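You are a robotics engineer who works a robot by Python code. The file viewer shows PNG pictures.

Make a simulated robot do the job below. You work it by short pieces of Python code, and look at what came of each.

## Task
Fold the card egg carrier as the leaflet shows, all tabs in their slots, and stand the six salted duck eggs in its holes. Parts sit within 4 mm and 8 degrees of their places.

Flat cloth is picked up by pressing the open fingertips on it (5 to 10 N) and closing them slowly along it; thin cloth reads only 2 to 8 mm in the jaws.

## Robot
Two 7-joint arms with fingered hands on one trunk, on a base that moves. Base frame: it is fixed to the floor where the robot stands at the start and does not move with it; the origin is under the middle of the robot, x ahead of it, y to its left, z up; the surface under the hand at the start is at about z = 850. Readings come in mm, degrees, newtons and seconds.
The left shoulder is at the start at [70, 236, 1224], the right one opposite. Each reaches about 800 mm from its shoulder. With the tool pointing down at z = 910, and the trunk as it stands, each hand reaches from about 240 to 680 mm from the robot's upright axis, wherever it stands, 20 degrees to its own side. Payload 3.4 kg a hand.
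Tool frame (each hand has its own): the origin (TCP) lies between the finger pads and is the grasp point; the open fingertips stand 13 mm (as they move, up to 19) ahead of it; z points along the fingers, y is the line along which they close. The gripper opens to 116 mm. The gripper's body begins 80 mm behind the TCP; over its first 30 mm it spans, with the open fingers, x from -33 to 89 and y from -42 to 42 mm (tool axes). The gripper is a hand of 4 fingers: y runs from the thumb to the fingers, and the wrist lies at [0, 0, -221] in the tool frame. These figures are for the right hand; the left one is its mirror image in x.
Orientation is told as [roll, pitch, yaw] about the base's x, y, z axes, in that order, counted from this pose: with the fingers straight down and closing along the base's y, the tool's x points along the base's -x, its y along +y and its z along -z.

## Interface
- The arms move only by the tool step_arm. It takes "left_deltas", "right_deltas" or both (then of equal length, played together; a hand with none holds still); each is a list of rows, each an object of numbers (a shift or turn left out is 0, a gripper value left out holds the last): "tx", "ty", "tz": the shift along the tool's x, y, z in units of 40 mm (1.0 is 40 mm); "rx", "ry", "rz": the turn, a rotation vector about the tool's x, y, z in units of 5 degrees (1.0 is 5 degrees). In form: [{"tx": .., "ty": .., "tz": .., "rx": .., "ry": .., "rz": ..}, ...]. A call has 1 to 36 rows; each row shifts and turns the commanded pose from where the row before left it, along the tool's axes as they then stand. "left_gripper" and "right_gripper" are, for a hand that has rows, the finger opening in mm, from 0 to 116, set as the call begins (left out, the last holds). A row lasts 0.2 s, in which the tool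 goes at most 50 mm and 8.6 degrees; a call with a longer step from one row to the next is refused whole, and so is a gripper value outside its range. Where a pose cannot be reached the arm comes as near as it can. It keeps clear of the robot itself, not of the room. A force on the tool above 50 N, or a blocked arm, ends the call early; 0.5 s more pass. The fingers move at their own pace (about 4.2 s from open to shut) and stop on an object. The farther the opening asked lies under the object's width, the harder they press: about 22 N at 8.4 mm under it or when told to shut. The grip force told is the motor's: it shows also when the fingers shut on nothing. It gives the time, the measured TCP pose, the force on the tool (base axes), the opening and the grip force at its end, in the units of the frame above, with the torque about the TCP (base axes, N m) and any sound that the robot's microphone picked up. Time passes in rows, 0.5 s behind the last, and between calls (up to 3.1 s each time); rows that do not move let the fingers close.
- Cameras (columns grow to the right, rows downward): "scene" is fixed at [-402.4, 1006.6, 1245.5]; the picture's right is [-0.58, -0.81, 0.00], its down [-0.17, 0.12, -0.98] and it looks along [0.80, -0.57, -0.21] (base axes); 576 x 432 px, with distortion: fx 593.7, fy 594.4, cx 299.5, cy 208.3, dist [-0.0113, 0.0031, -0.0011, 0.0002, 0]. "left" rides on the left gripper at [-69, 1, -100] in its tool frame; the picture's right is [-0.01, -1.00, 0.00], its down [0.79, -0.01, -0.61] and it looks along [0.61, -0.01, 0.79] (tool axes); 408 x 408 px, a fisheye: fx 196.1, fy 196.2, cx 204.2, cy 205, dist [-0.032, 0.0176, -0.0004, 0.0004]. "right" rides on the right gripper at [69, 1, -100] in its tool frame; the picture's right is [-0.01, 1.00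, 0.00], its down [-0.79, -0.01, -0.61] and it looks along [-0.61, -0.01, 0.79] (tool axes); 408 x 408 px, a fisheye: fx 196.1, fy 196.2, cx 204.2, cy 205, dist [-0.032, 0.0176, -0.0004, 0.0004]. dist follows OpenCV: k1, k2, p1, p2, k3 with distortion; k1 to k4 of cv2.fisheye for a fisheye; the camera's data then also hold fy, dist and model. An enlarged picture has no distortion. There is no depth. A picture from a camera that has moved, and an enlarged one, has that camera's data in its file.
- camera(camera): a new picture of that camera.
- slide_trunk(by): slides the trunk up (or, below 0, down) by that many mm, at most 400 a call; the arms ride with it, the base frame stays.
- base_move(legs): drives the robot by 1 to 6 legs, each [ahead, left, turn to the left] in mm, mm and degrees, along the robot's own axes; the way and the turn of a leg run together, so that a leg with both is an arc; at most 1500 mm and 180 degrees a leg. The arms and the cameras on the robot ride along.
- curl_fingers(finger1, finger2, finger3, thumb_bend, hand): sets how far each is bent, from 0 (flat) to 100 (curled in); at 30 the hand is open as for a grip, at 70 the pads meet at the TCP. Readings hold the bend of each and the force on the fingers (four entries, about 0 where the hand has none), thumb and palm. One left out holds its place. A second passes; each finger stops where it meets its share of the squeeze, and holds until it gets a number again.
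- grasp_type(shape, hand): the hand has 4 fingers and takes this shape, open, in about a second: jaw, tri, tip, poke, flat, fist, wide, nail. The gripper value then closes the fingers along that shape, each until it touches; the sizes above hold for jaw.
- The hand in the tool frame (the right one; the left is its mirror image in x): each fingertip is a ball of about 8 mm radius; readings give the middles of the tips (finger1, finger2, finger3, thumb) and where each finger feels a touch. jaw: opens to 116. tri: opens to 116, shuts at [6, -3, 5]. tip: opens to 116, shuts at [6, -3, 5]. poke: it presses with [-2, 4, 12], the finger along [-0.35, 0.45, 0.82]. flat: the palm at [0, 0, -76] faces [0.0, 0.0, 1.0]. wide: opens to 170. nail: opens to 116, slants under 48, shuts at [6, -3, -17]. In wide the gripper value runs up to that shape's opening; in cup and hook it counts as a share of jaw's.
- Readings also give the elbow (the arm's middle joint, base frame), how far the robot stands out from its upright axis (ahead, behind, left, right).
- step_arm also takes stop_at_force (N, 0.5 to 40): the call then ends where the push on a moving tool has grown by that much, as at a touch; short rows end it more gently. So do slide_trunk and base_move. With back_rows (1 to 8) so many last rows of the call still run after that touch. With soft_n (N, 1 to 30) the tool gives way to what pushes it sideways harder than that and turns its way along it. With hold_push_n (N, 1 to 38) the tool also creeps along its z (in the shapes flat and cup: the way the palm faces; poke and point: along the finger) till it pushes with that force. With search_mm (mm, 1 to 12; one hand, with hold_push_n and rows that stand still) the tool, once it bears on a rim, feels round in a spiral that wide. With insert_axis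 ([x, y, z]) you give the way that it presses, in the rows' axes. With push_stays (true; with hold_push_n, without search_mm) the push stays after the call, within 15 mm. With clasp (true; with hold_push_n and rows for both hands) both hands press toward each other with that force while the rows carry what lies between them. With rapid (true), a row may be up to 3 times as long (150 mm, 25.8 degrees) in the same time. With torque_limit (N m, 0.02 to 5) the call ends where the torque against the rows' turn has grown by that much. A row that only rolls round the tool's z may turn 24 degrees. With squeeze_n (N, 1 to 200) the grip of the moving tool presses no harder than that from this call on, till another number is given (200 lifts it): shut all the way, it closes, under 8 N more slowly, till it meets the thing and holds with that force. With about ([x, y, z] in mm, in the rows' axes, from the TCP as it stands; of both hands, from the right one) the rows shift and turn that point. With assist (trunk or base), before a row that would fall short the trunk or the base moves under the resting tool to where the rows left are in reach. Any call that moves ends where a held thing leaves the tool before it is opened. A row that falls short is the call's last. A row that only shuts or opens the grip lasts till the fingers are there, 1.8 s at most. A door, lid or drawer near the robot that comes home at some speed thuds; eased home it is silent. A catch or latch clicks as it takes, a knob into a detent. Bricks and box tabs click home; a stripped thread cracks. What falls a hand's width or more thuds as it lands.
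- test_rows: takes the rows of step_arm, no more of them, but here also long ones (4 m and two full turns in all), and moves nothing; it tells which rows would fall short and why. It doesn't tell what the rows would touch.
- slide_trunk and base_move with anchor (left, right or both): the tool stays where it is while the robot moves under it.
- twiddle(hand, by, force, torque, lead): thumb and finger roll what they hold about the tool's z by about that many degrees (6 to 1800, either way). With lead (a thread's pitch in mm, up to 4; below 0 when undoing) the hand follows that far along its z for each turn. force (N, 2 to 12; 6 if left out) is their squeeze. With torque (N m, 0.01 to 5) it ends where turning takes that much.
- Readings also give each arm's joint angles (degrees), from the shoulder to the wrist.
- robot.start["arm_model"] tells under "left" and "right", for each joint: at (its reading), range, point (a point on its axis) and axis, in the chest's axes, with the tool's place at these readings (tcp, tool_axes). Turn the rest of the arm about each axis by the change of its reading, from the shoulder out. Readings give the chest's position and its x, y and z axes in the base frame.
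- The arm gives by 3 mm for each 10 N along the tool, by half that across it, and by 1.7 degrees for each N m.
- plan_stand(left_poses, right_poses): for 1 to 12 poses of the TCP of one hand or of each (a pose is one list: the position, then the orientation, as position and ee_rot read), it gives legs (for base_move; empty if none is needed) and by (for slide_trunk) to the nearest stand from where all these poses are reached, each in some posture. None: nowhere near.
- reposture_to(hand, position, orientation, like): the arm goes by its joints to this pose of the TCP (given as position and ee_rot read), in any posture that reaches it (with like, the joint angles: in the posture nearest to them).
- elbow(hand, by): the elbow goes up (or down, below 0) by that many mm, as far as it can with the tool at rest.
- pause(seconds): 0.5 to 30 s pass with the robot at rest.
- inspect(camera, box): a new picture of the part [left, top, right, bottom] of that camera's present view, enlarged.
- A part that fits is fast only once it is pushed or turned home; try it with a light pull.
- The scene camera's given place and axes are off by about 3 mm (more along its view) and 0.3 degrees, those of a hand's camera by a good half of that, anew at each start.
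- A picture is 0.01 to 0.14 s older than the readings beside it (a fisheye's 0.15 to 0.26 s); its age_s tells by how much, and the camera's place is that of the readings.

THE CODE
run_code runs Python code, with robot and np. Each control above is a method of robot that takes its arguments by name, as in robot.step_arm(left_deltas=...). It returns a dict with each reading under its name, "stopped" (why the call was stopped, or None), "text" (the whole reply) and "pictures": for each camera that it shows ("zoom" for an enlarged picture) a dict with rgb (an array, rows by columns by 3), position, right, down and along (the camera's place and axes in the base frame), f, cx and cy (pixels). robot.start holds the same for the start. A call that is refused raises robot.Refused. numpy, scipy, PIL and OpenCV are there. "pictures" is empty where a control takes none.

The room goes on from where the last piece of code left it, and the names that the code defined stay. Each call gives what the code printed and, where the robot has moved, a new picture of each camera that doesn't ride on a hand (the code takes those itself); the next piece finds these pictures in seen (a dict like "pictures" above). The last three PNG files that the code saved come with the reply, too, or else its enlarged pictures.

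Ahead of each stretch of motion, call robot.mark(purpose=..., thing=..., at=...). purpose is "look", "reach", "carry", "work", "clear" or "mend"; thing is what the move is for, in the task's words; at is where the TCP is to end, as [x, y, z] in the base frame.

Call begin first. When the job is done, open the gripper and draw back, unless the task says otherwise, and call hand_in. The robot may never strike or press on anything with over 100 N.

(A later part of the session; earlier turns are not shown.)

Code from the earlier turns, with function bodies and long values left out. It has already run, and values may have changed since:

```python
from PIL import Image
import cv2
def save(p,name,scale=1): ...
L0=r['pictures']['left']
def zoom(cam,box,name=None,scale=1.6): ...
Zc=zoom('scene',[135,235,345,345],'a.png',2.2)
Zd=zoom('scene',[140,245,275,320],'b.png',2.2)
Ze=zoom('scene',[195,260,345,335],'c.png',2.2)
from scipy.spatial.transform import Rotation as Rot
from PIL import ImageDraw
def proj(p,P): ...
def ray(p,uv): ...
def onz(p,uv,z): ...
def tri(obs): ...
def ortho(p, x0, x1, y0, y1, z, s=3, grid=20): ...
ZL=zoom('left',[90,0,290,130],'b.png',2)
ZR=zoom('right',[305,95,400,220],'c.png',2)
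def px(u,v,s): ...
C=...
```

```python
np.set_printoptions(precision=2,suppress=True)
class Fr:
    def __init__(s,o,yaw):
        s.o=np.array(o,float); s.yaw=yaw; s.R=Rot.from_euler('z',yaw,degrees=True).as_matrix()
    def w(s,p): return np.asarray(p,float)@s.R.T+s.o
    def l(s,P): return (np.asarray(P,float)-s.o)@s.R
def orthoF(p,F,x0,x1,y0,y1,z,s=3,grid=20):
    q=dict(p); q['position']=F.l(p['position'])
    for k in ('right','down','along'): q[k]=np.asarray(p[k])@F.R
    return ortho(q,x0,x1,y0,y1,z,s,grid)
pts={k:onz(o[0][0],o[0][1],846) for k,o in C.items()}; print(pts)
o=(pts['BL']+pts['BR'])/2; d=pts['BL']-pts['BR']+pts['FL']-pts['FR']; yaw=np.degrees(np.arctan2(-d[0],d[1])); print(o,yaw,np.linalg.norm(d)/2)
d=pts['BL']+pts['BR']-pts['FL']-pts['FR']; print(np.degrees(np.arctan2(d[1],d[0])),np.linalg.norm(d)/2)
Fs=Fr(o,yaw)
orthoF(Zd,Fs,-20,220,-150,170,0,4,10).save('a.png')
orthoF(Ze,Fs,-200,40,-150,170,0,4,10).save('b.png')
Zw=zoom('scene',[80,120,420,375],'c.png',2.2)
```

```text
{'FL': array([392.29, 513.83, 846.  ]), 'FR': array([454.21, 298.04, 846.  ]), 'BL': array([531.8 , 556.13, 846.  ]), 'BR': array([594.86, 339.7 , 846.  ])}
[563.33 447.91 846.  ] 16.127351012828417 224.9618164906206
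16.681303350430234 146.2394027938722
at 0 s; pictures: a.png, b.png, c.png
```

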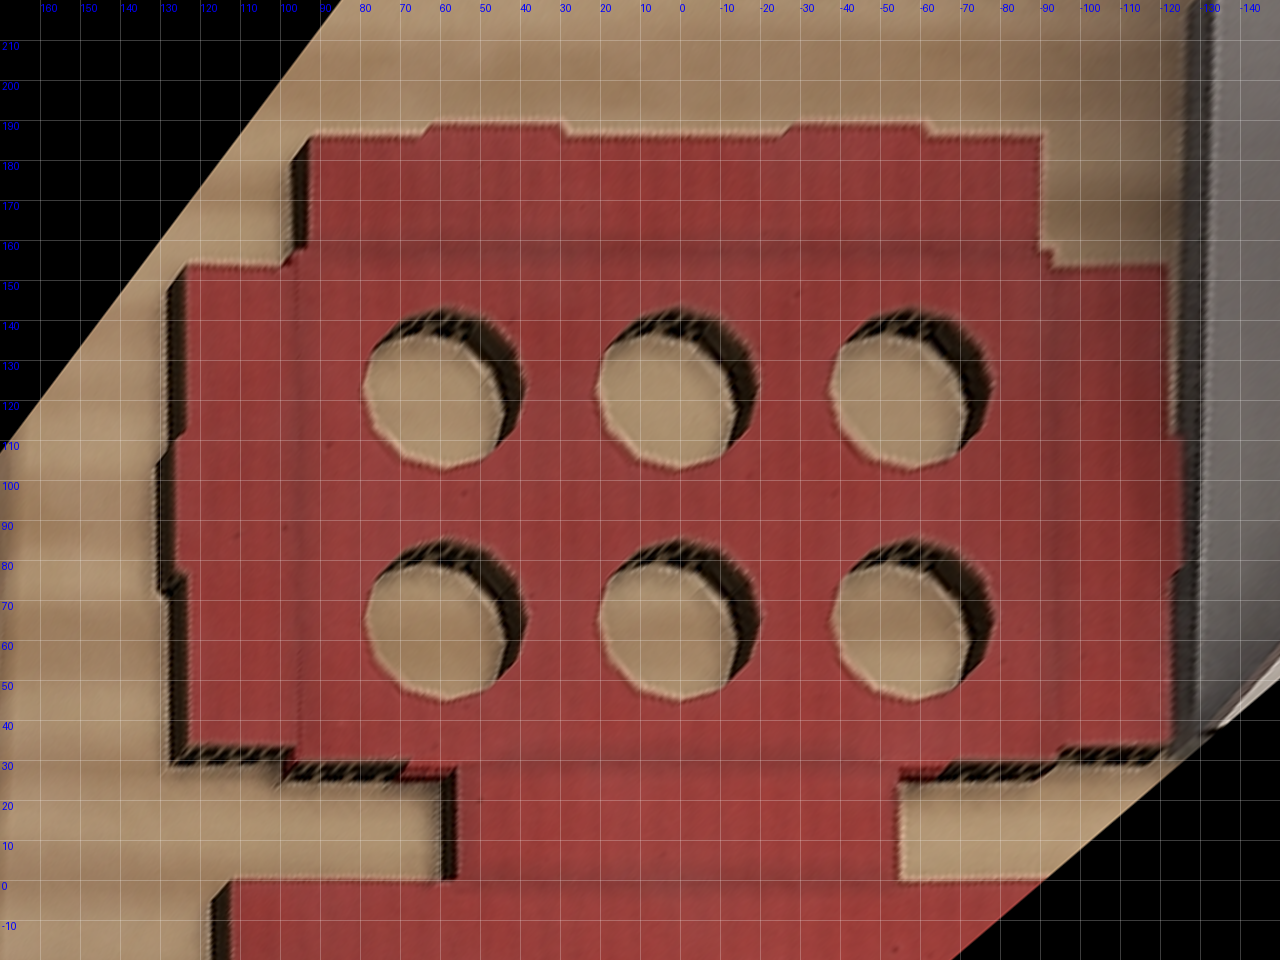

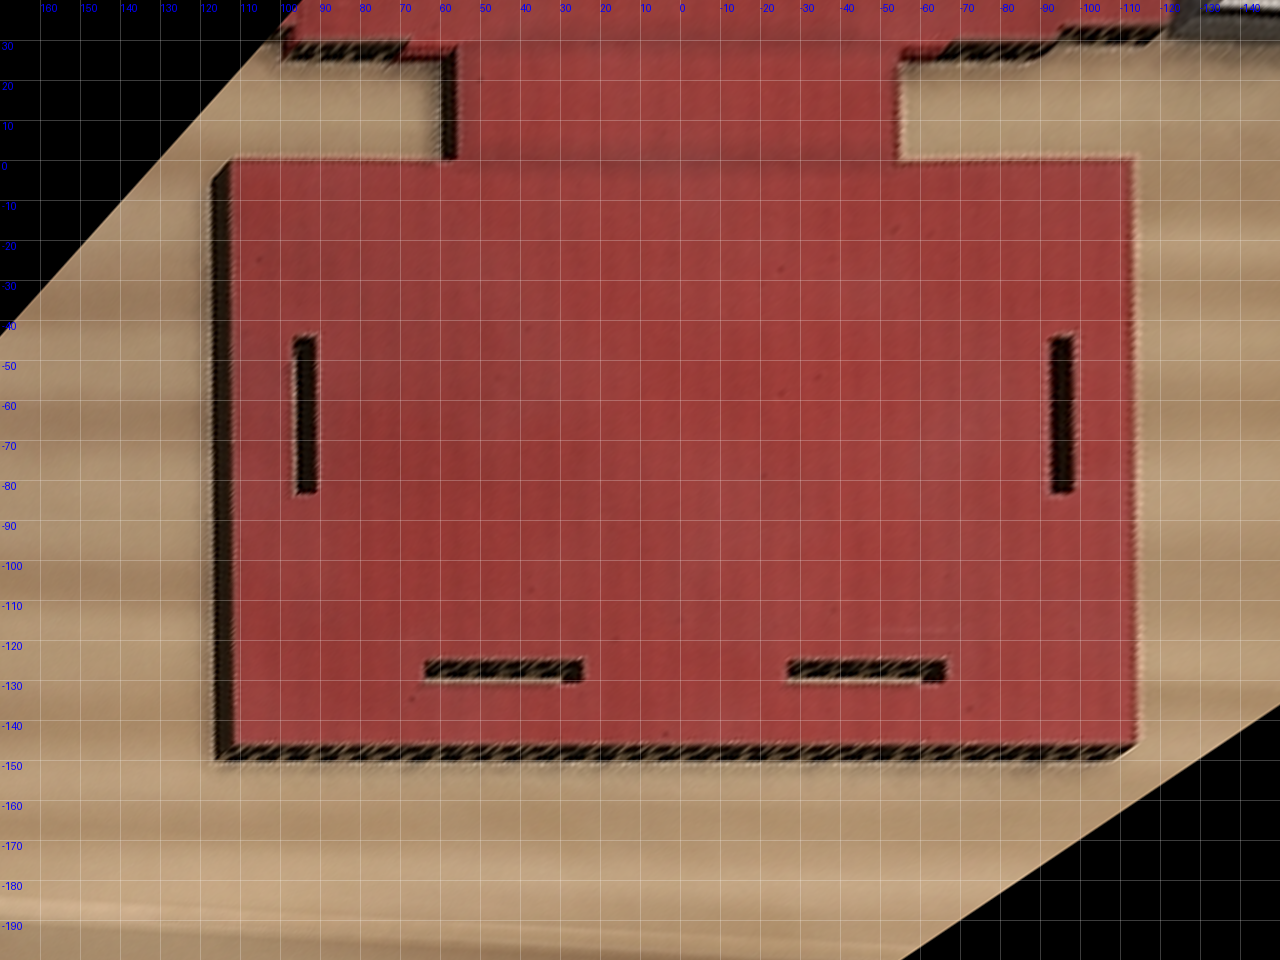

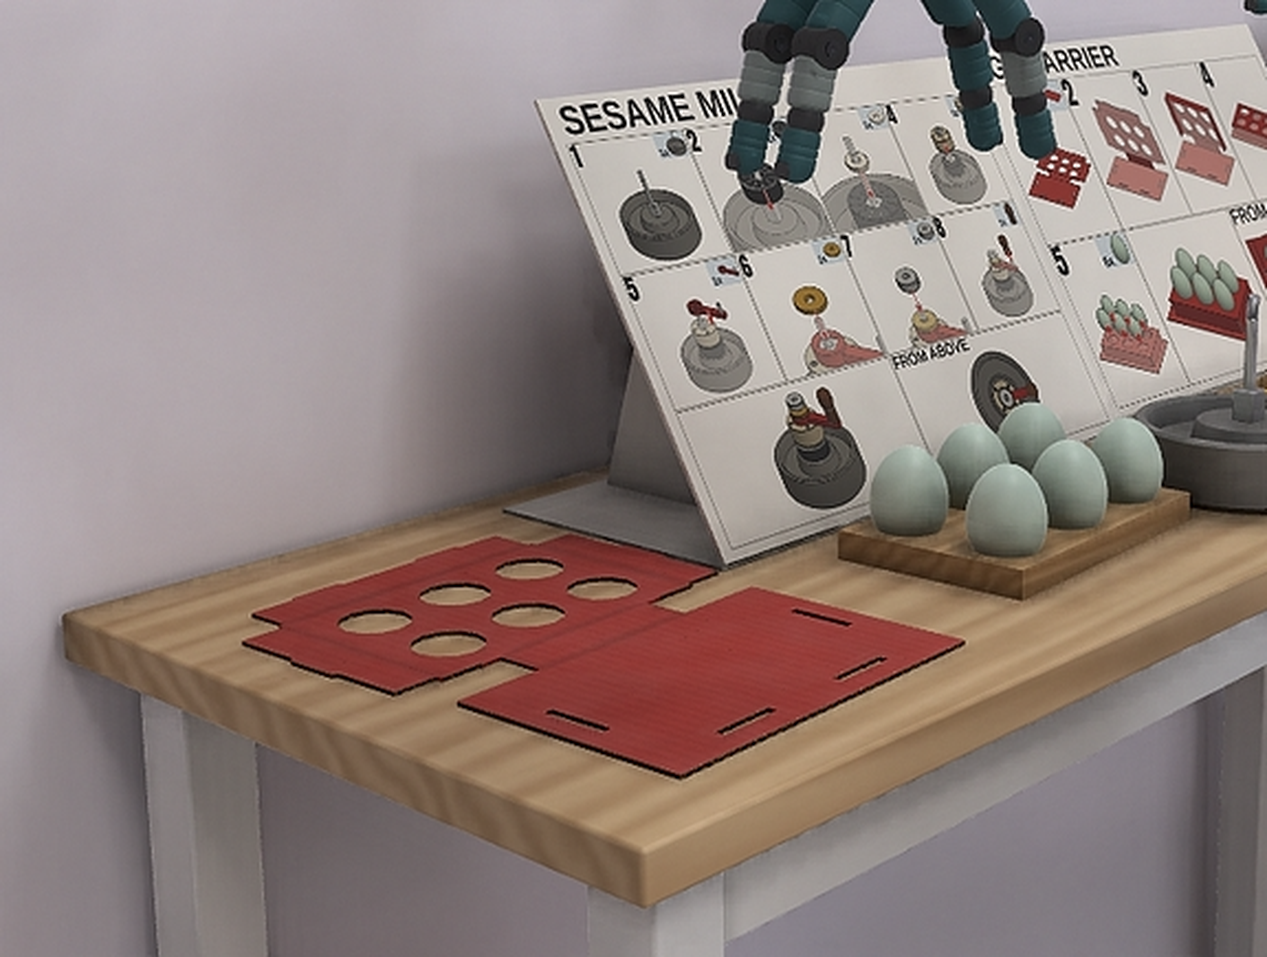

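```python
am=robot.start['arm_model']
for h in ('left','right'):
    print(h, am[h])
F=Fr([565,450,848],16.1)
# surroundings
for n,uv,z in [('table FL',(646,850),843),('table BL',(63,614),843),('leaflet foot',(727,568),846),('stand back',(503,513),846),('tray FL bottom',(1023,599),843),('tray BL bottom',(838,558),843),('tray FR bottom',(1190,519),843)]:
    print(n,Fs.l(onz(Zw,px(*uv,2.2),z)))
# leaflet top-left corner on plane v=-128
d=ray(Zw,px(534,99,2.2))@Fs.R; o=Fs.l(Zw['position']); print('leaflet top',o+d*(-128-o[1])/d[1])
for n,uv in [('fridge a',(570,433)),('fridge b',(742,72)),('base fl',(135,375)),('base f',(0,395)),('base l',(198,50)),('leg',(230,495))]:
    P=onz(ZR,px(*uv,2),0); print(n,P,F.l(P))
for n,uv in [('fridge a',(235,282)),('fridge b',(280,355))]:
    P=onz(ZL,px(*uv,2),0); print(n,P,F.l(P))
zoom('scene',[265,70,375,180],'a.png',2)
Zegg=zoom('scene',[300,215,410,290],'b.png',2)
zoom('scene',[250,0,576,240],'c.png',2)
```

```text
left {'at': [10.37, 128.68, -9.19, 112.19, -53.17, 79.47, -78.08], 'range': [[-66.0, 170.0], [-23.0, 147.0], [-147.0, 147.0], [2.0, 144.0], [-164.0, 164.0], [-115.0, 115.0], [-172.0, 172.0]], 'point': [[67.2, 167.5, 0.5], [67.2, 234.4, 0.6], [57.9, 298.4, 51.1], [64.6, 450.5, 170.6], [165.8, 452.7, 170.1], [364.5, 411.0, 133.1], [364.7, 411.1, 78.1]], 'axis': [[0.0, -1.0, -0.0014], [0.9832, -0.0002, 0.1823], [0.1139, -0.7798, -0.6156], [-0.0166, 0.618, -0.786], [-0.9628, 0.2021, 0.1792], [0.2059, 0.9786, 0.0024], [-0.0039, -0.0016, 1.0]], 'slides': [False, False, False, False, False, False, False], 'tcp': [365.4, 411.3, -88.3], 'tool_axes': [[-1.0, -0.0006, -0.0039], [-0.0006, 1.0, 0.0016], [0.0039, 0.0016, -1.0]]}
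right {'at': [129.75, 9.11, -112.36, 74.65, -48.6, 88.53, 147.01], 'range': [[-66.0, 170.0], [-23.0, 147.0], [-147.0, 147.0], [2.0, 144.0], [-164.0, 164.0], [-115.0, 115.0], [-172.0, 172.0]], 'point': [[67.2, -170.9, 0.0], [67.2, -237.8, -0.1], [129.4, -250.8, 51.8], [284.7, -255.1, 167.4], [355.8, -185.0, 184.2], [468.1, -11.9, 179.6], [468.3, -11.8, 124.6]], 'axis': [[0.0, -1.0, -0.0014], [0.6412, 0.0011, -0.7674], [0.7577, -0.1592, 0.6329], [-0.5468, 0.3745, 0.7488], [0.5441, 0.8387, -0.0222], [-0.8389, 0.5442, -0.0017], [0.0034, 0.002, -1.0]], 'slides': [False, False, False, False, False, False, False], 'tcp': [468.8, -11.5, -41.8], 'tool_axes': [[-1.0, -0.0004, -0.0034], [-0.0004, 1.0, 0.002], [0.0034, 0.002, -1.0]]}
table FL [-182.04  173.72   -3.  ]
table BL [274.47 152.08  -3.  ]
leaflet foot [  33.94 -130.37    0.  ]
stand back [ 218.82 -127.93    0.  ]
tray FL bottom [-127.73 -197.88   -3.  ]
tray BL bottom [   0.51 -193.11   -3.  ]
tray FR bottom [-124.88 -395.04   -3.  ]
leaflet top [ 181.13 -128.    264.84]
fridge a [ 283.75 1358.77    0.  ] [ -18.2   951.12 -848.  ]
fridge b [-192.66 1251.14    0.  ] [-505.77  979.83 -848.  ]
base fl [171.06 212.82   0.  ] [-444.27 -118.63 -848.  ]
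base f [ 202.26 -118.04    0.  ] [-506.04 -445.17 -848.  ]
base l [-220.98  267.58    0.  ] [-805.74   42.7  -848.  ]
leg [404.63 513.84   0.  ] [-136.38  105.8  -848.  ]
fridge a [ 346.98 1352.69    0.  ] [  40.86  927.75 -848.  ]
fridge b [ -62.81 1273.06    0.  ] [-374.94  964.87 -848.  ]
at 0 s; pictures: a.png, b.png, c.png
```

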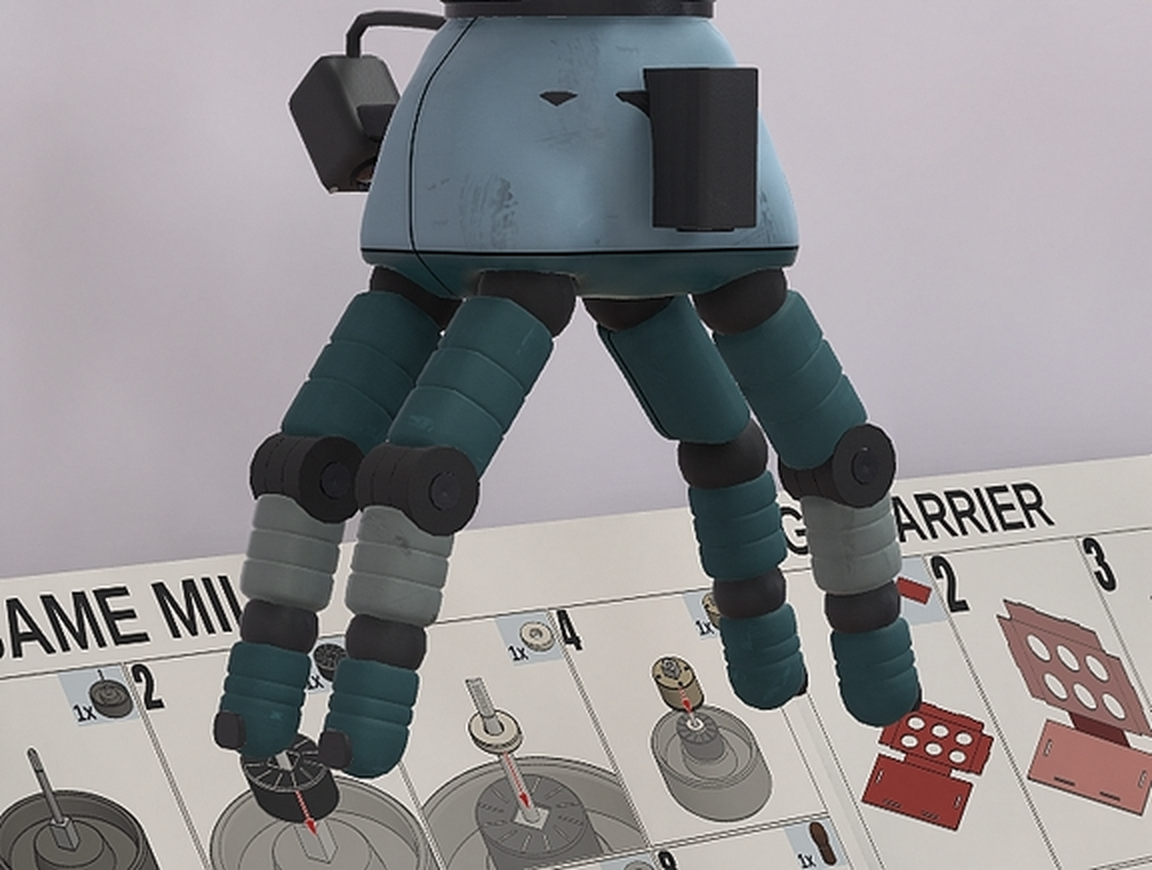

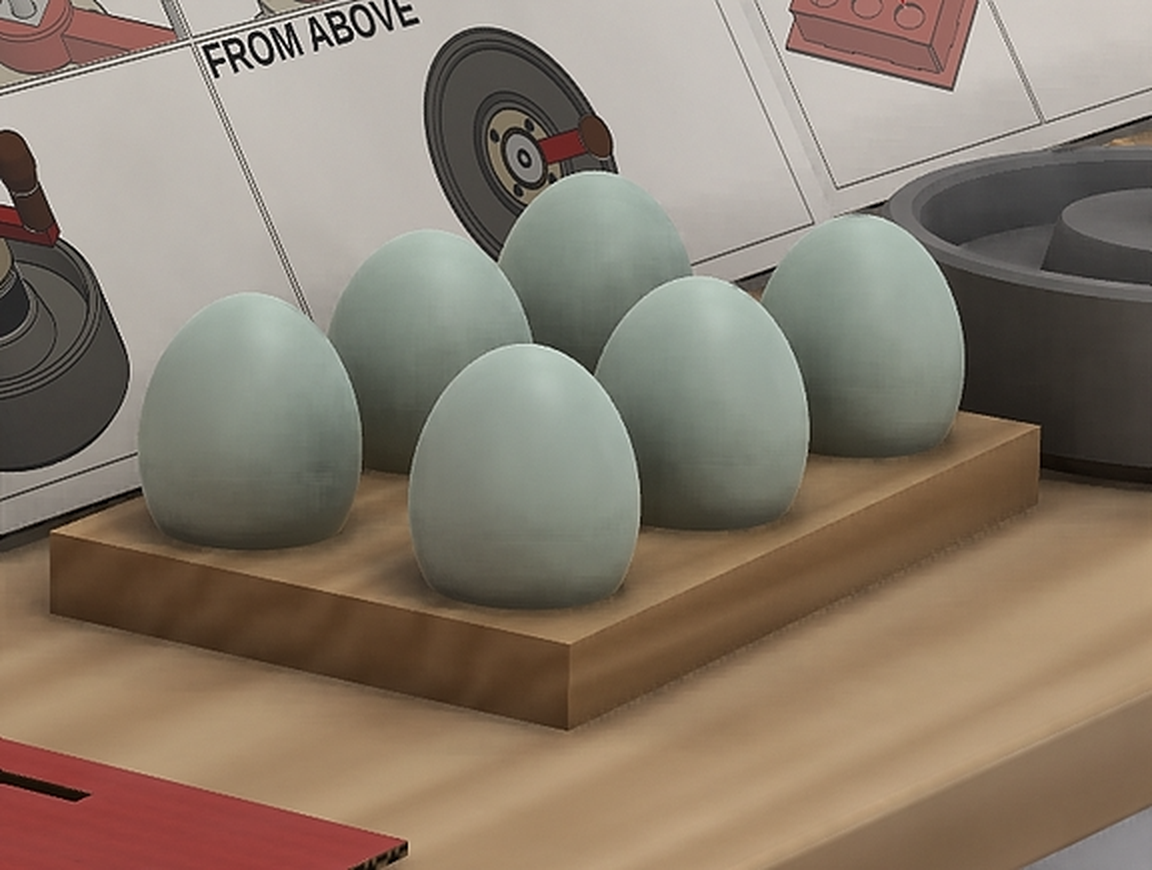

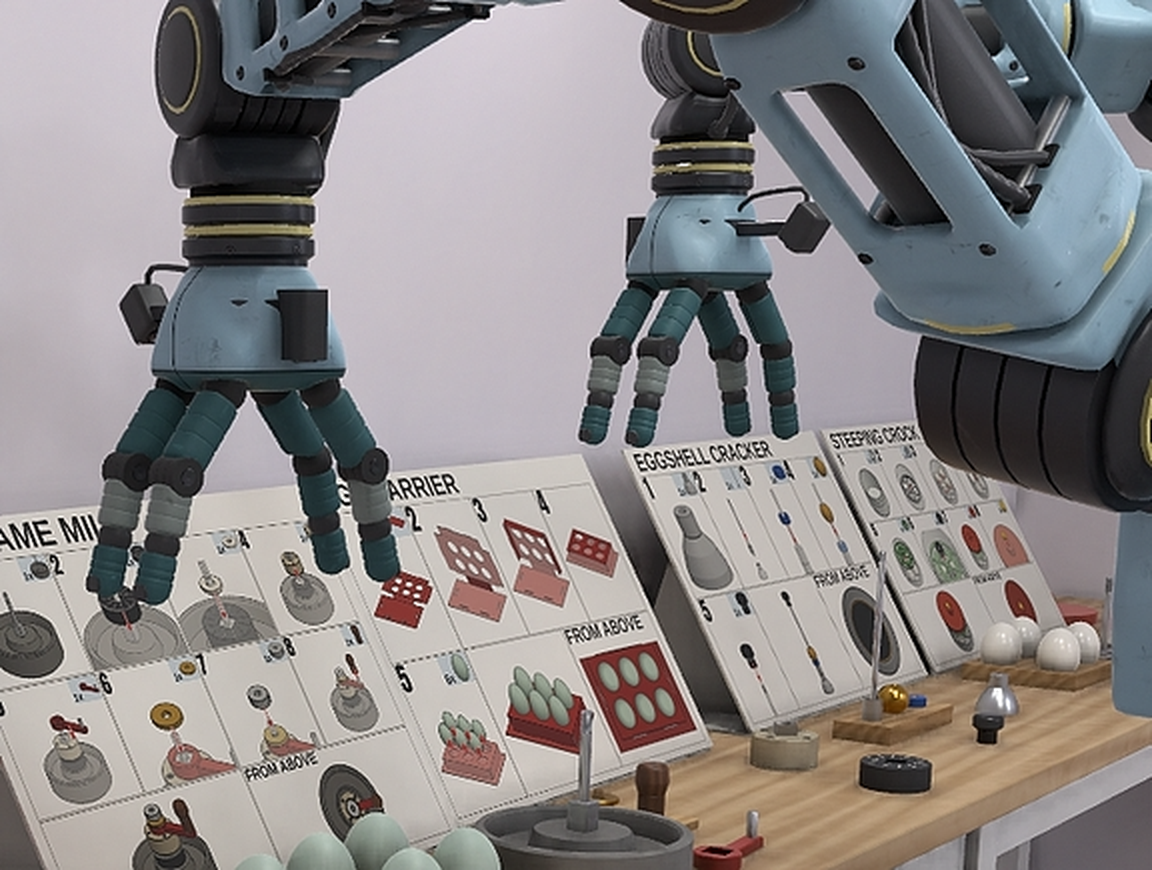

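```python
from scipy.optimize import least_squares
from scipy.spatial.transform import Slerp, RotationSpline
from scipy.interpolate import PchipInterpolator, CubicSpline
RD=np.diag([-1.,1,-1])
def rx(a): return Rot.from_euler('x',a,degrees=True).as_matrix()
def ry(a): return Rot.from_euler('y',a,degrees=True).as_matrix()
def rz(a): return Rot.from_euler('z',a,degrees=True).as_matrix()
def e2R(e): return Rot.from_euler('xyz',e,degrees=True).as_matrix()@RD
def R2e(R): return Rot.from_matrix(R@RD).as_euler('xyz',degrees=True)
def fk(h,q):
    m=am[h]; R=np.eye(3); t=np.zeros(3); pts=[]
    for i in range(7):
        p=np.array(m['point'][i]); a=np.array(m['axis'][i]); a/=np.linalg.norm(a)
        pts.append(R@p+t)
        Ri=Rot.from_rotvec(a*np.radians(q[i]-m['at'][i])).as_matrix()
        t=R@(p-Ri@p)+t; R=R@Ri
    return R@np.array(m['tcp'])+t, R@np.array(m['tool_axes']).T, pts
def ik(h,P,R,q0):
    lo,hi=np.array(am[h]['range']).T
    def f(q):
        p,r,_=fk(h,q)
        return np.r_[p-P,Rot.from_matrix(r@R.T).as_rotvec()*300,0.01*(q-q0),0.6*((q-(lo+hi)/2)/((hi-lo)/2))**8]
    s=least_squares(f,np.clip(q0,lo+1,hi-1),bounds=(lo,hi),max_nfev=40)
    return s.x,np.linalg.norm(s.fun[:6])
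def flap_pose(side,ang,tilt=40,d=17,L=128):
    # side=+1 left, -1 right; deck upright; card frame
    R=rx(-side*tilt)@rz(90)@RD
    tipl=np.array([19*side,0,5.])
    Rf=rz(side*ang); R=Rf@R
    tip=np.array([0,side*94.5,L-1.5])+Rf@np.array([0,side*d,0])
    return tip-R@tipl,R
seqL=[(np.array([117,29,60.]),RD),(np.array([117,29,-8.]),RD)]+[(ry(-a)@np.array([123,29,0.]),ry(-a*.7)@RD) for a in (30,60,90,115)]
seqL+=[(np.array([-70,130,170.]),rz(-45)@ry(-45)@rz(90)@RD)]+[flap_pose(1,a) for a in (0,30,60,90,125)]
seqL+=[(np.array([-40,60,220.]),rz(130)@RD)]+[(np.array([0,30,156.])+ry(-a)@np.array([0,0,22.]),ry(-a)@rz(90)@RD) for a in (0,30,60,90,115)]
seqL+=[(np.array([-40,30,200.]),ry(-40)@rz(90)@RD),(np.array([0,10,170.]),ry(25)@rz(90)@RD),(np.array([-128,10,45.]),ry(-25)@rz(90)@RD)]
seqR=[(np.array([-70,-95,100.]),rx(20)@rz(45)@RD),(np.array([-70,-95,10.]),rx(35)@rz(90)@RD)]+[flap_pose(-1,a) for a in (0,30,60,90,125)]+[(np.array([-32,-362,50.]),rz(90)@RD),(np.array([-35,58,50.]),rz(90)@RD),(np.array([-35,58,50.]),rz(0)@RD)]
for ch in ([-470,-50,300],[-480,-70,260]):
    print(ch)
    for h,seq in (('left',seqL),('right',seqR)):
        q=np.array(am[h]['at'])
        for P,R in seq:
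            q,e=ik(h,P-np.array(ch),R,q); print(h,P.round(),q.round(),round(e,1),'elbow',(fk(h,q)[2][3]+ch).round())
```

```text
[-470, -50, 300]
left [117.  29.  60.] [-66. 147.  57.  92. -70.  62. -40.] 95.2 elbow [-175.  313.  386.]
left [117.  29.  -8.] [-66. 147.  49.  95. -71.  52. -39.] 115.7 elbow [-175.  315.  382.]
left [107.  29.  61.] [-66. 147.  57. 102. -95.  54. -21.] 53.7 elbow [-175.  313.  386.]
left [ 62.  29. 107.] [ -66.  147.   61.  119. -125.   64.    7.] 11.6 elbow [-175.  312.  387.]
left [  0.  29. 123.] [ -66.  147.   54.  139. -154.   83.   31.] 18.6 elbow [-175.  314.  384.]
left [-52.  29. 111.] [ -66.  147.   51.  144. -164.   92.   34.] 80.5 elbow [-175.  315.  383.]
left [-70. 130. 170.] [-50.  86.  57. 144. -91.  52.   8.] 3.3 elbow [-388.  459.  293.]
left [  0. 129. 118.] [-57. 121.  46. 101. -35.  56.  15.] 0.0 elbow [-260.  408.  371.]
left [-17. 125. 118.] [-35. 113.  26. 124. -62.  33.  63.] 0.0 elbow [-313.  430.  384.]
left [-30. 112. 118.] [ -34.  117.   28.  141. -117.   38.  146.] 0.1 elbow [-306.  422.  400.]
left [-35.  95. 118.] [ -66.  119.   67.  141. -121.   71.  172.] 36.7 elbow [-256.  410.  355.]
left [-28.  75. 118.] [ -66.  135.   74.  113. -100.   85.  172.] 159.9 elbow [-205.  358.  380.]
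left [-40.  60. 220.] [-58. 144.  77. 102. -63.  91. 104.] 0.0 elbow [-197.  320.  423.]
left [  0.  30. 178.] [-66. 147.  78.  98. -70.  86.  63.] 21.2 elbow [-177.  310.  395.]
left [-11.  30. 175.] [-57. 145.  71. 123. -97.  74.  88.] 0.0 elbow [-197.  320.  423.]
left [-19.  30. 167.] [ -66.  147.   66.  141. -143.   89.  115.] 0.0 elbow [-176.  311.  390.]
left [-22.  30. 156.] [ -66.  147.   58.  144. -164.   99.  120.] 81.7 elbow [-175.  313.  386.]
left [-20.  30. 147.] [ -58.  147.   56.  144. -164.  102.  122.] 189.7 elbow [-189.  313.  416.]
left [-40.  30. 200.] [ -55.  143.   74.  134. -106.   80.   99.] 0.0 elbow [-207.  328.  430.]
left [  0.  10. 170.] [-66. 147.  72.  90. -50.  92.  54.] 80.5 elbow [-176.  310.  392.]
left [-128.   10.   45.] [ -66.  147.   60.  143. -116.   70.  114.] 26.5 elbow [-175.  312.  387.]
right [-70. -95. 100.] [ 114.   39. -114.  117.  -69.   56.  113.] 0.0 elbow [-190. -441.  382.]
right [-70. -95.  10.] [  93.   48. -114.  116.  -78.   38.   56.] 0.0 elbow [-201. -475.  300.]
right [  -0. -129.  118.] [  97.   52. -100.  103.  -57.   55.   40.] 0.0 elbow [-214. -487.  317.]
right [ -17. -125.  118.] [  99.   60. -102.  125.  -94.   44.   97.] 0.0 elbow [-241. -510.  319.]
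right [ -30. -112.  118.] [  91.   51.  -93.  136. -127.   67.  153.] 0.0 elbow [-209. -483.  300.]
right [-35. -94. 118.] [  63.   26.  -71.  130. -148.  110.  172.] 0.0 elbow [-169. -383.  191.]
right [-28. -75. 118.] [  53.   10.  -59.  106. -164.  115.  172.] 97.9 elbow [-176. -312.  146.]
right [ -32. -362.   50.] [  48.   64.  -46.  110. -105.  101.   38.] 0.0 elbow [-285. -524.  222.]
right [-35.  58.  50.] [ 84.  -6. -88.  70. -97.  90.  76.] 0.1 elbow [-135. -230.  272.]
right [-35.  58.  50.] [  68.   -9.  -69.   70. -120.  104.  162.] 0.0 elbow [-153. -216.  210.]
[-480, -70, 260]
left [117.  29.  60.] [-66. 147.  62.  87. -69.  68. -44.] 82.5 elbow [-185.  292.  348.]
left [117.  29.  -8.] [-66. 147.  53.  91. -70.  58. -43.] 97.6 elbow [-185.  294.  344.]
left [107.  29.  61.] [-66. 147.  62.  97. -91.  60. -27.] 35.7 elbow [-185.  292.  348.]
left [ 62.  29. 107.] [ -61.  146.   61.  117. -118.   64.    2.] 0.0 elbow [-196.  297.  366.]
left [  0.  29. 123.] [ -61.  145.   57.  139. -148.   83.   28.] 0.0 elbow [-197.  300.  363.]
left [-52.  29. 111.] [ -66.  147.   54.  144. -164.   96.   33.] 52.6 elbow [-185.  294.  344.]
left [-70. 130. 170.] [-44.  85.  60. 140. -81.  58.   3.] 0.0 elbow [-400.  439.  253.]
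left [  0. 129. 118.] [-54. 120.  49.  97. -35.  64.  16.] 0.0 elbow [-276.  391.  336.]
left [-17. 125. 118.] [-38. 106.  38. 121. -62.  46.  62.] 0.0 elbow [-337.  422.  321.]
left [-30. 112. 118.] [ -30.  109.   33.  138. -102.   45.  129.] 0.0 elbow [-341.  418.  339.]
left [-35.  95. 118.] [ -66.  118.   74.  140. -118.   77.  172.] 11.2 elbow [-269.  392.  317.]
left [-28.  75. 118.] [ -66.  132.   80.  115. -101.   91.  172.] 137.1 elbow [-224.  348.  340.]
left [-40.  60. 220.] [-56. 143.  80.  97. -62.  98. 100.] 0.0 elbow [-214.  305.  388.]
left [  0.  30. 178.] [-66. 147.  83.  92. -70.  94.  59.] 14.7 elbow [-188.  289.  358.]
left [-11.  30. 175.] [-54. 141.  73. 120. -92.  77.  81.] 0.0 elbow [-224.  316.  390.]
left [-19.  30. 167.] [ -54.  141.   64.  142. -134.   82.  111.] 0.0 elbow [-220.  315.  386.]
left [-22.  30. 156.] [ -62.  147.   57.  144. -164.   99.  121.] 54.7 elbow [-192.  293.  363.]
left [-20.  30. 147.] [ -53.  147.   55.  144. -164.  102.  123.] 162.7 elbow [-209.  294.  392.]
left [-40.  30. 200.] [-50. 138.  76. 132. -99.  80.  91.] 0.0 elbow [-240.  328.  398.]
left [  0.  10. 170.] [-66. 147.  76.  85. -51.  99.  53.] 74.8 elbow [-187.  290.  355.]
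left [-128.   10.   45.] [ -64.  147.   66.  141. -108.   75.  111.] 0.0 elbow [-189.  291.  358.]
right [-70. -95. 100.] [ 116.   35. -110.  112.  -64.   60.  113.] 0.0 elbow [-195. -444.  357.]
right [-70. -95.  10.] [  97.   45. -110.  115.  -74.   42.   59.] 0.0 elbow [-202. -484.  275.]
right [  -0. -129.  118.] [100.  48. -97. 100. -56.  59.  43.] 0.0 elbow [-211. -492.  291.]
right [ -17. -125.  118.] [ 104.   55. -100.  122.  -88.   47.   99.] 0.0 elbow [-236. -515.  299.]
right [ -30. -112.  118.] [ 100.   46.  -94.  132. -118.   67.  154.] 0.0 elbow [-204. -483.  295.]
right [-35. -94. 118.] [  70.   20.  -69.  125. -142.  113.  172.] 0.0 elbow [-160. -378.  178.]
right [-28. -75. 118.] [  60.    3.  -59.   96. -164.  115.  172.] 103.3 elbow [-169. -295.  134.]
right [ -32. -362.   50.] [  60.   61.  -52.  108. -100.  105.   41.] 0.0 elbow [-272. -536.  198.]
right [-35.  58.  50.] [  82.  -13.  -77.   61. -104.   99.   72.] 0.0 elbow [-154. -220.  231.]
right [-35.  58.  50.] [  78.  -14.  -71.   61. -111.  103.  161.] 0.0 elbow [-158. -215.  215.]
at 0 s; pictures: none, as the robot has not moved
```

```python
def flap_pose(side,ang,tilt=40,d=17,L=128,camout=False):
    R=rx(-side*tilt)@rz(90 if camout else -90)@RD
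    tipl=np.array([19*side*(1 if camout else -1),0,5.])
    Rf=rz(side*ang); R=Rf@R
    tip=np.array([0,side*94.5,L-1.5])+Rf@np.array([0,side*d,0])
    return tip-R@tipl,R
def runseq(h,seq,ch,q):
    q=np.array(q,float)
    for P,R in seq:
        q,e=ik(h,P-np.array(ch),R,q); print(h,P.round(),q.round(),round(e,1),'elbow',(fk(h,q)[2][3]+ch).round())
ch=[-490,-50,300]
seqL=[(np.array([117,29,60.]),RD),(np.array([117,29,-8.]),RD)]+[(ry(-a)@np.array([123,29,0.]),ry(-a*.7)@RD) for a in (30,60,90,115)]
seqA=[(np.array([-70,130,170.]),rz(-45)@ry(-45)@rz(90)@RD)]+[flap_pose(1,a,camout=True,tilt=30) for a in (0,30,60,90,125)]+[(np.array([-40,60,220.]),rz(130)@RD)]+[(np.array([0,30,156.])+ry(-a)@np.array([0,0,22.]),ry(-a)@rz(90)@RD) for a in (0,30,60,90,115)]
seqB=[(np.array([-70,130,170.]),rz(-45)@ry(-45)@RD)]+[flap_pose(1,a) for a in (0,30,60,90,125)]+[(np.array([-40,60,220.]),rz(60)@RD)]+[(np.array([0,30,156.])+ry(-a)@np.array([0,0,22.]),ry(-a)@rz(90)@RD) for a in (0,30,60,90,115)]
for q0 in ([100,20,-100,70,-70,80,-60],):
    runseq('left',seqL+seqA,ch,q0); print()
    runseq('left',seqL+seqB,ch,q0); print()
seqR=[(np.array([-70,-95,100.]),rx(20)@rz(90)@RD),(np.array([-70,-95,10.]),rx(35)@rz(180)@RD)]+[flap_pose(-1,a) for a in (0,30,60,90,125)]+[(np.array([-32,-362,50.]),rz(90)@RD),(np.array([-35,58,50.]),rz(90)@RD)]
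runseq('right',seqR,ch,am['right']['at'])
```

```text
left [117.  29.  60.] [  94.    4. -106.   40.  -75.   83.  -56.] 0.0 elbow [-148.  176.  312.]
left [117.  29.  -8.] [  86.    1. -107.   34.  -78.   77.  -58.] 0.0 elbow [-150.  163.  274.]
left [107.  29.  61.] [  98.   22. -107.   81.  -99.   66.  -28.] 0.0 elbow [-160.  261.  330.]
left [ 62.  29. 107.] [ 103.   32. -109.  112. -128.   70.    1.] 0.0 elbow [-182.  308.  348.]
left [  0.  29. 123.] [ 109.   29. -123.  133. -155.   85.   29.] 0.0 elbow [-181.  297.  368.]
left [-52.  29. 111.] [ 116.   -0. -143.  137. -158.  106.   65.] 0.0 elbow [-167.  165.  401.]
left [-70. 130. 170.] [ 127.   90. -121.  141.  -91.   49.    8.] 0.0 elbow [-394.  458.  305.]
left [  0. 130. 121.] [ 111.   57. -114.   97.  -53.   65.   29.] 0.0 elbow [-258.  399.  350.]
left [-18. 126. 121.] [ 114.   67. -115.  117.  -75.   54.   75.] 0.0 elbow [-298.  425.  345.]
left [-31. 112. 121.] [ 114.   65. -113.  130. -101.   58.  129.] 0.0 elbow [-292.  422.  347.]
left [-36.  95. 121.] [  99.   53.  -96.  131. -115.   81.  171.] 0.0 elbow [-237.  385.  327.]
left [-29.  74. 121.] [  48.   28.  -49.  118. -152.  115.  172.] 62.6 elbow [-224.  295.  147.]
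left [-40.  60. 220.] [ 93.  32. -69.  97. -84. 112. 107.] 0.0 elbow [-178.  306.  326.]
left [  0.  30. 178.] [ 97.  26. -82.  86. -84. 101.  62.] 0.0 elbow [-167.  277.  337.]
left [-11.  30. 175.] [  98.   37.  -86.  119. -110.   90.   81.] 0.0 elbow [-190.  326.  336.]
left [-19.  30. 167.] [ 101.   37. -105.  138. -148.   92.  105.] 0.0 elbow [-191.  328.  341.]
left [-22.  30. 156.] [ 120.    1. -144.  134. -163.  108.  153.] 0.0 elbow [-174.  173.  416.]
left [-20.  30. 147.] [ 116.   -9. -147.  120. -164.  115.  155.] 75.0 elbow [-171.  127.  395.]

left [117.  29.  60.] [  94.    4. -106.   40.  -75.   83.  -56.] 0.0 elbow [-148.  176.  312.]
left [117.  29.  -8.] [  86.    1. -107.   34.  -78.   77.  -58.] 0.0 elbow [-150.  163.  274.]
left [107.  29.  61.] [  98.   22. -107.   81.  -99.   66.  -28.] 0.0 elbow [-160.  261.  330.]
left [ 62.  29. 107.] [ 103.   32. -109.  112. -128.   70.    1.] 0.0 elbow [-182.  308.  348.]
left [  0.  29. 123.] [ 109.   29. -123.  133. -155.   85.   29.] 0.0 elbow [-181.  297.  368.]
left [-52.  29. 111.] [ 116.   -0. -143.  137. -158.  106.   65.] 0.0 elbow [-167.  165.  401.]
left [-70. 130. 170.] [ 127.   90. -121.  141.  -91.   49.  -82.] 0.0 elbow [-394.  458.  305.]
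left [ -0. 129. 118.] [  97.   62. -101.   95.  -51.   65. -157.] 0.0 elbow [-269.  412.  314.]
left [-17. 125. 118.] [ 100.   75. -103.  120.  -76.   47. -111.] 0.0 elbow [-323.  441.  312.]
left [-30. 112. 118.] [  97.   74. -100.  136. -116.   54.  -48.] 0.0 elbow [-318.  439.  309.]
left [-35.  94. 118.] [  96.   55.  -99.  138. -131.   82.   -2.] 0.0 elbow [-242.  391.  316.]
left [-28.  75. 118.] [ 103.   28. -104.  120. -116.  101.   35.] 0.0 elbow [-174.  290.  351.]
left [-40.  60. 220.] [109.  35. -89.  97. -72. 100.  34.] 0.0 elbow [-195.  316.  382.]
left [  0.  30. 178.] [108.  26. -96.  86. -74.  93.  60.] 0.0 elbow [-176.  278.  378.]
left [-11.  30. 175.] [ 111.   37.  -98.  119. -103.   82.   84.] 0.0 elbow [-200.  324.  381.]
left [-19.  30. 167.] [ 111.   35. -112.  138. -144.   88.  111.] 0.0 elbow [-195.  318.  376.]
left [-22.  30. 156.] [ 120.    0. -144.  134. -162.  108.  154.] 0.0 elbow [-175.  168.  419.]
left [-20.  30. 147.] [ 116.   -9. -147.  120. -164.  115.  155.] 75.0 elbow [-171.  127.  395.]

right [-70. -95. 100.] [ 109.   39. -110.  112.  -71.   59.   66.] 0.0 elbow [-203. -439.  366.]
right [-70. -95.  10.] [  87.   48. -106.  111.  -78.   43.  -37.] 0.0 elbow [-219. -472.  282.]
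right [   0. -129.  118.] [  84.   50.  -85.   98.  -65.   63. -139.] 0.0 elbow [-225. -478.  283.]
right [ -17. -125.  118.] [ 84.  58. -85. 121. -95.  51. -87.] 0.0 elbow [-254. -504.  283.]
right [ -30. -112.  118.] [  81.   50.  -84.  132. -127.   69.  -33.] 0.0 elbow [-227. -479.  272.]
right [-35. -95. 118.] [  86.   30.  -89.  126. -133.   95.    4.] 0.0 elbow [-172. -399.  284.]
right [-28. -75. 118.] [ 100.    7. -101.  103. -113.  105.   38.] 0.0 elbow [-151. -293.  343.]
right [ -32. -362.   50.] [ 92.  66. -98. 105. -91.  84.  38.] 0.0 elbow [-287. -527.  301.]
right [-35.  58.  50.] [ 89.  -8. -95.  64. -88.  85.  72.] 0.0 elbow [-156. -221.  295.]
at 0 s; pictures: none, as the robot has not moved
```

```python
last=robot.start
def show(r,hands=('left','right')):
    global last
    last=r
    print('t',r['time_s'],'stopped',r['stopped'],{k:v for k,v in r.items() if 'sound' in k or 'heard' in k})
    for h in hands:
        P=np.array(r[h+'_position']); R=e2R(r[h+'_ee_rot'])
        print(' ',h,'card pos',F.l(P).round(1),'rot',R2e(F.R.T@R).round(1),'F',(np.array(r[h+'_contact_force'])@F.R).round(2),'M',(np.array(r[h+'_moment'])@F.R).round(3),'w',r[h+'_grip_width'],'g',r[h+'_grip_force'],'q',np.round(r[h+'_joint angles']),'ff',r[h+'_finger forces'])
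    return r
robot.mark(purpose='reach',thing='card egg carrier',at=F.w([-100,-85,5]).tolist())
r=show(robot.base_move(legs=[[147,267,16.1]])); print(r['text'])
r=show(robot.slide_trunk(by=-75)); print(F.l(r['chest position']))
```

```text
t 2.8 stopped None {}
  left card pos [-118.2  380.   285.8] rot [-0.1  0.1  0.5] F [-0.01  0.32 -0.1 ] M [-0.02  0.03  0.02] w 115.6 g 0.2 q [ 10. 129.  -9. 112. -53.  80. -78.] ff [0.0, 0.1, 0.0, 0.0, 0.0, 0.1]
  right card pos [-12.  -41.3 332.9] rot [0.  0.  0.5] F [ 0.31 -0.72  0.5 ] M [-0.03  0.02 -0.02] w 115.9 g 0.1 q [ 130.    9. -112.   75.  -49.   89.  147.] ff [0.1, 0.1, 0.0, 0.1, 0.1, 0.0]
time_s: 2.8
left_position: [346.1, 782.3, 1133.8]
left_ee_rot: [-0.1, 0.1, 16.6]
left_contact_force: [-0.1, 0.3, -0.1]
left_moment: [-0.03, 0.02, 0.02]
left_grip_width: 115.6
left_grip_force: 0.2
left_shape: jaw
left_bend: [30.0, 30.0, 30.0, 30.0]
left_finger forces: [0.0, 0.1, 0.0, 0.0, 0.0, 0.1]
left_fingertips: [[-18.9, 66.6, 4.8], [18.2, 66.1, 5.7], [19.3, -66.1, 5.2], [-19.1, -65.4, 4.7]]
left_joint angles: [10.4, 128.7, -9.1, 112.2, -53.1, 79.5, -78.1]
left_elbow: [45.9, 733.8, 1395.4]
right_position: [564.9, 407.0, 1180.9]
right_ee_rot: [0.0, 0.0, 16.6]
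right_contact_force: [0.5, -0.6, 0.5]
right_moment: [-0.03, 0.01, -0.02]
right_grip_width: 115.9
right_grip_force: 0.1
right_shape: jaw
right_bend: [30.0, 30.0, 30.0, 30.0]
right_finger forces: [0.1, 0.1, 0.0, 0.1, 0.1, 0.0]
right_fingertips: [[18.5, 66.8, 5.1], [-18.6, 65.7, 4.6], [-18.4, -66.0, 4.7], [19.1, -65.9, 5.9]]
right_joint angles: [129.8, 9.1, -112.4, 74.6, -48.6, 88.6, 147.0]
right_elbow: [452.8, 119.3, 1388.8]
trunk travel left (down, up): [-731.0, 209.0]
robot x, y, heading: [104.0, 280.0, 16.3]
stands out: [523.0, 263.0, 524.0, 325.0]
chest position: [110.1, 282.6, 1224.3]
chest axes: [[0.9586, 0.2848, -0.0018], [-0.2848, 0.9586, -0.0007], [0.0016, 0.0012, 1.0]]
t 4.3 stopped None {}
  left card pos [-118.1  382.4  211.7] rot [-0.1  0.1  0.5] F [ 1.3  -0.17 -0.6 ] M [ 0.02  0.03 -0.01] w 115.6 g 0.0 q [ 10. 129.  -9. 112. -53.  80. -78.] ff [0.0, 0.0, 0.1, 0.0, 0.1, 0.0]
  right card pos [-11.6 -40.3 257.7] rot [-0.1 -0.   0.5] F [ 0.29 -0.08 -0.9 ] M [-0.02 -0.    0.02] w 115.9 g 0.0 q [ 130.    9. -112.   74.  -49.   89.  147.] ff [0.0, 0.0, 0.0, 0.0, 0.0, 0.1]
[-482.83  -34.25  302.2 ]
at 4 s; pictures: scene
```

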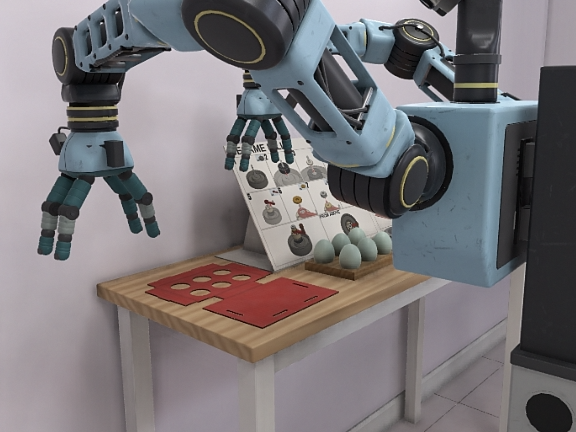

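```python
def cam(c,name=None,scale=2):
    r=robot.camera(camera=c); p=r['pictures'][c]
    if name: save(p,name,scale)
    return p
R1=cam('right','a.png'); L1=cam('left')
uv=proj(R1,F.w([[190,130,0],[190,-130,0],[-150,115,0],[-150,-115,0]])); print(uv)
ZR1=zoom('right',[140,40,320,220],'b.png',2); print(ZR1['f'])
orthoF(ZR1,F,-170,210,-150,170,0,3,10).save('c.png')
ch=np.array([-483,-35,301.])
q0=np.array(last['left_joint angles'])
q1,e=ik('left',np.array([60,70,130])-ch,RD,np.array([105,30,-105,80,-75,85,-55.])); print(q1,e)
for s in np.linspace(0,1,9):
    p,R,pts=fk('left',q0+(q1-q0)*s); print((p+ch).round(),R2e(R).round(),(pts[3]+ch).round(),(pts[5]+ch).round())
```

```text
[[275.08 204.28]
 [165.23 204.06]
 [291.6   51.3 ]
 [159.94  43.87]]
274.1
[ 105.66   22.79 -105.1    74.03  -73.51   85.69  -41.3 ] 0.0004676721717614891
[-118.  376.  214.] [-0. -0.  0.] [-419.  415.  472.] [-119.  376.  435.]
[-110.  396.  187.] [-12.  -2.  11.] [-432.  451.  412.] [-128.  440.  404.]
[-91. 384. 150.] [-23.   0.  17.] [-420.  470.  351.] [-115.  468.  354.]
[-61. 343. 116.] [-31.   5.  18.] [-384.  472.  299.] [-79. 456. 305.]
[-28. 280.  95.] [-34.   9.  14.] [-330.  459.  267.] [-30. 408. 276.]
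[ -0. 208.  88.] [-33.  11.   9.] [-271.  430.  261.] [ 18. 333. 270.]
[ 20. 143.  92.] [-26.  11.   4.] [-217.  388.  279.] [ 51. 243. 287.]
[ 37.  96. 104.] [-15.   8.   1.] [-178.  337.  317.] [ 64. 152. 317.]
[ 60.  70. 130.] [-0. -0. -0.] [-161.  280.  366.] [ 60.  70. 351.]
at 4 s; pictures: a.png, b.png, c.png
```

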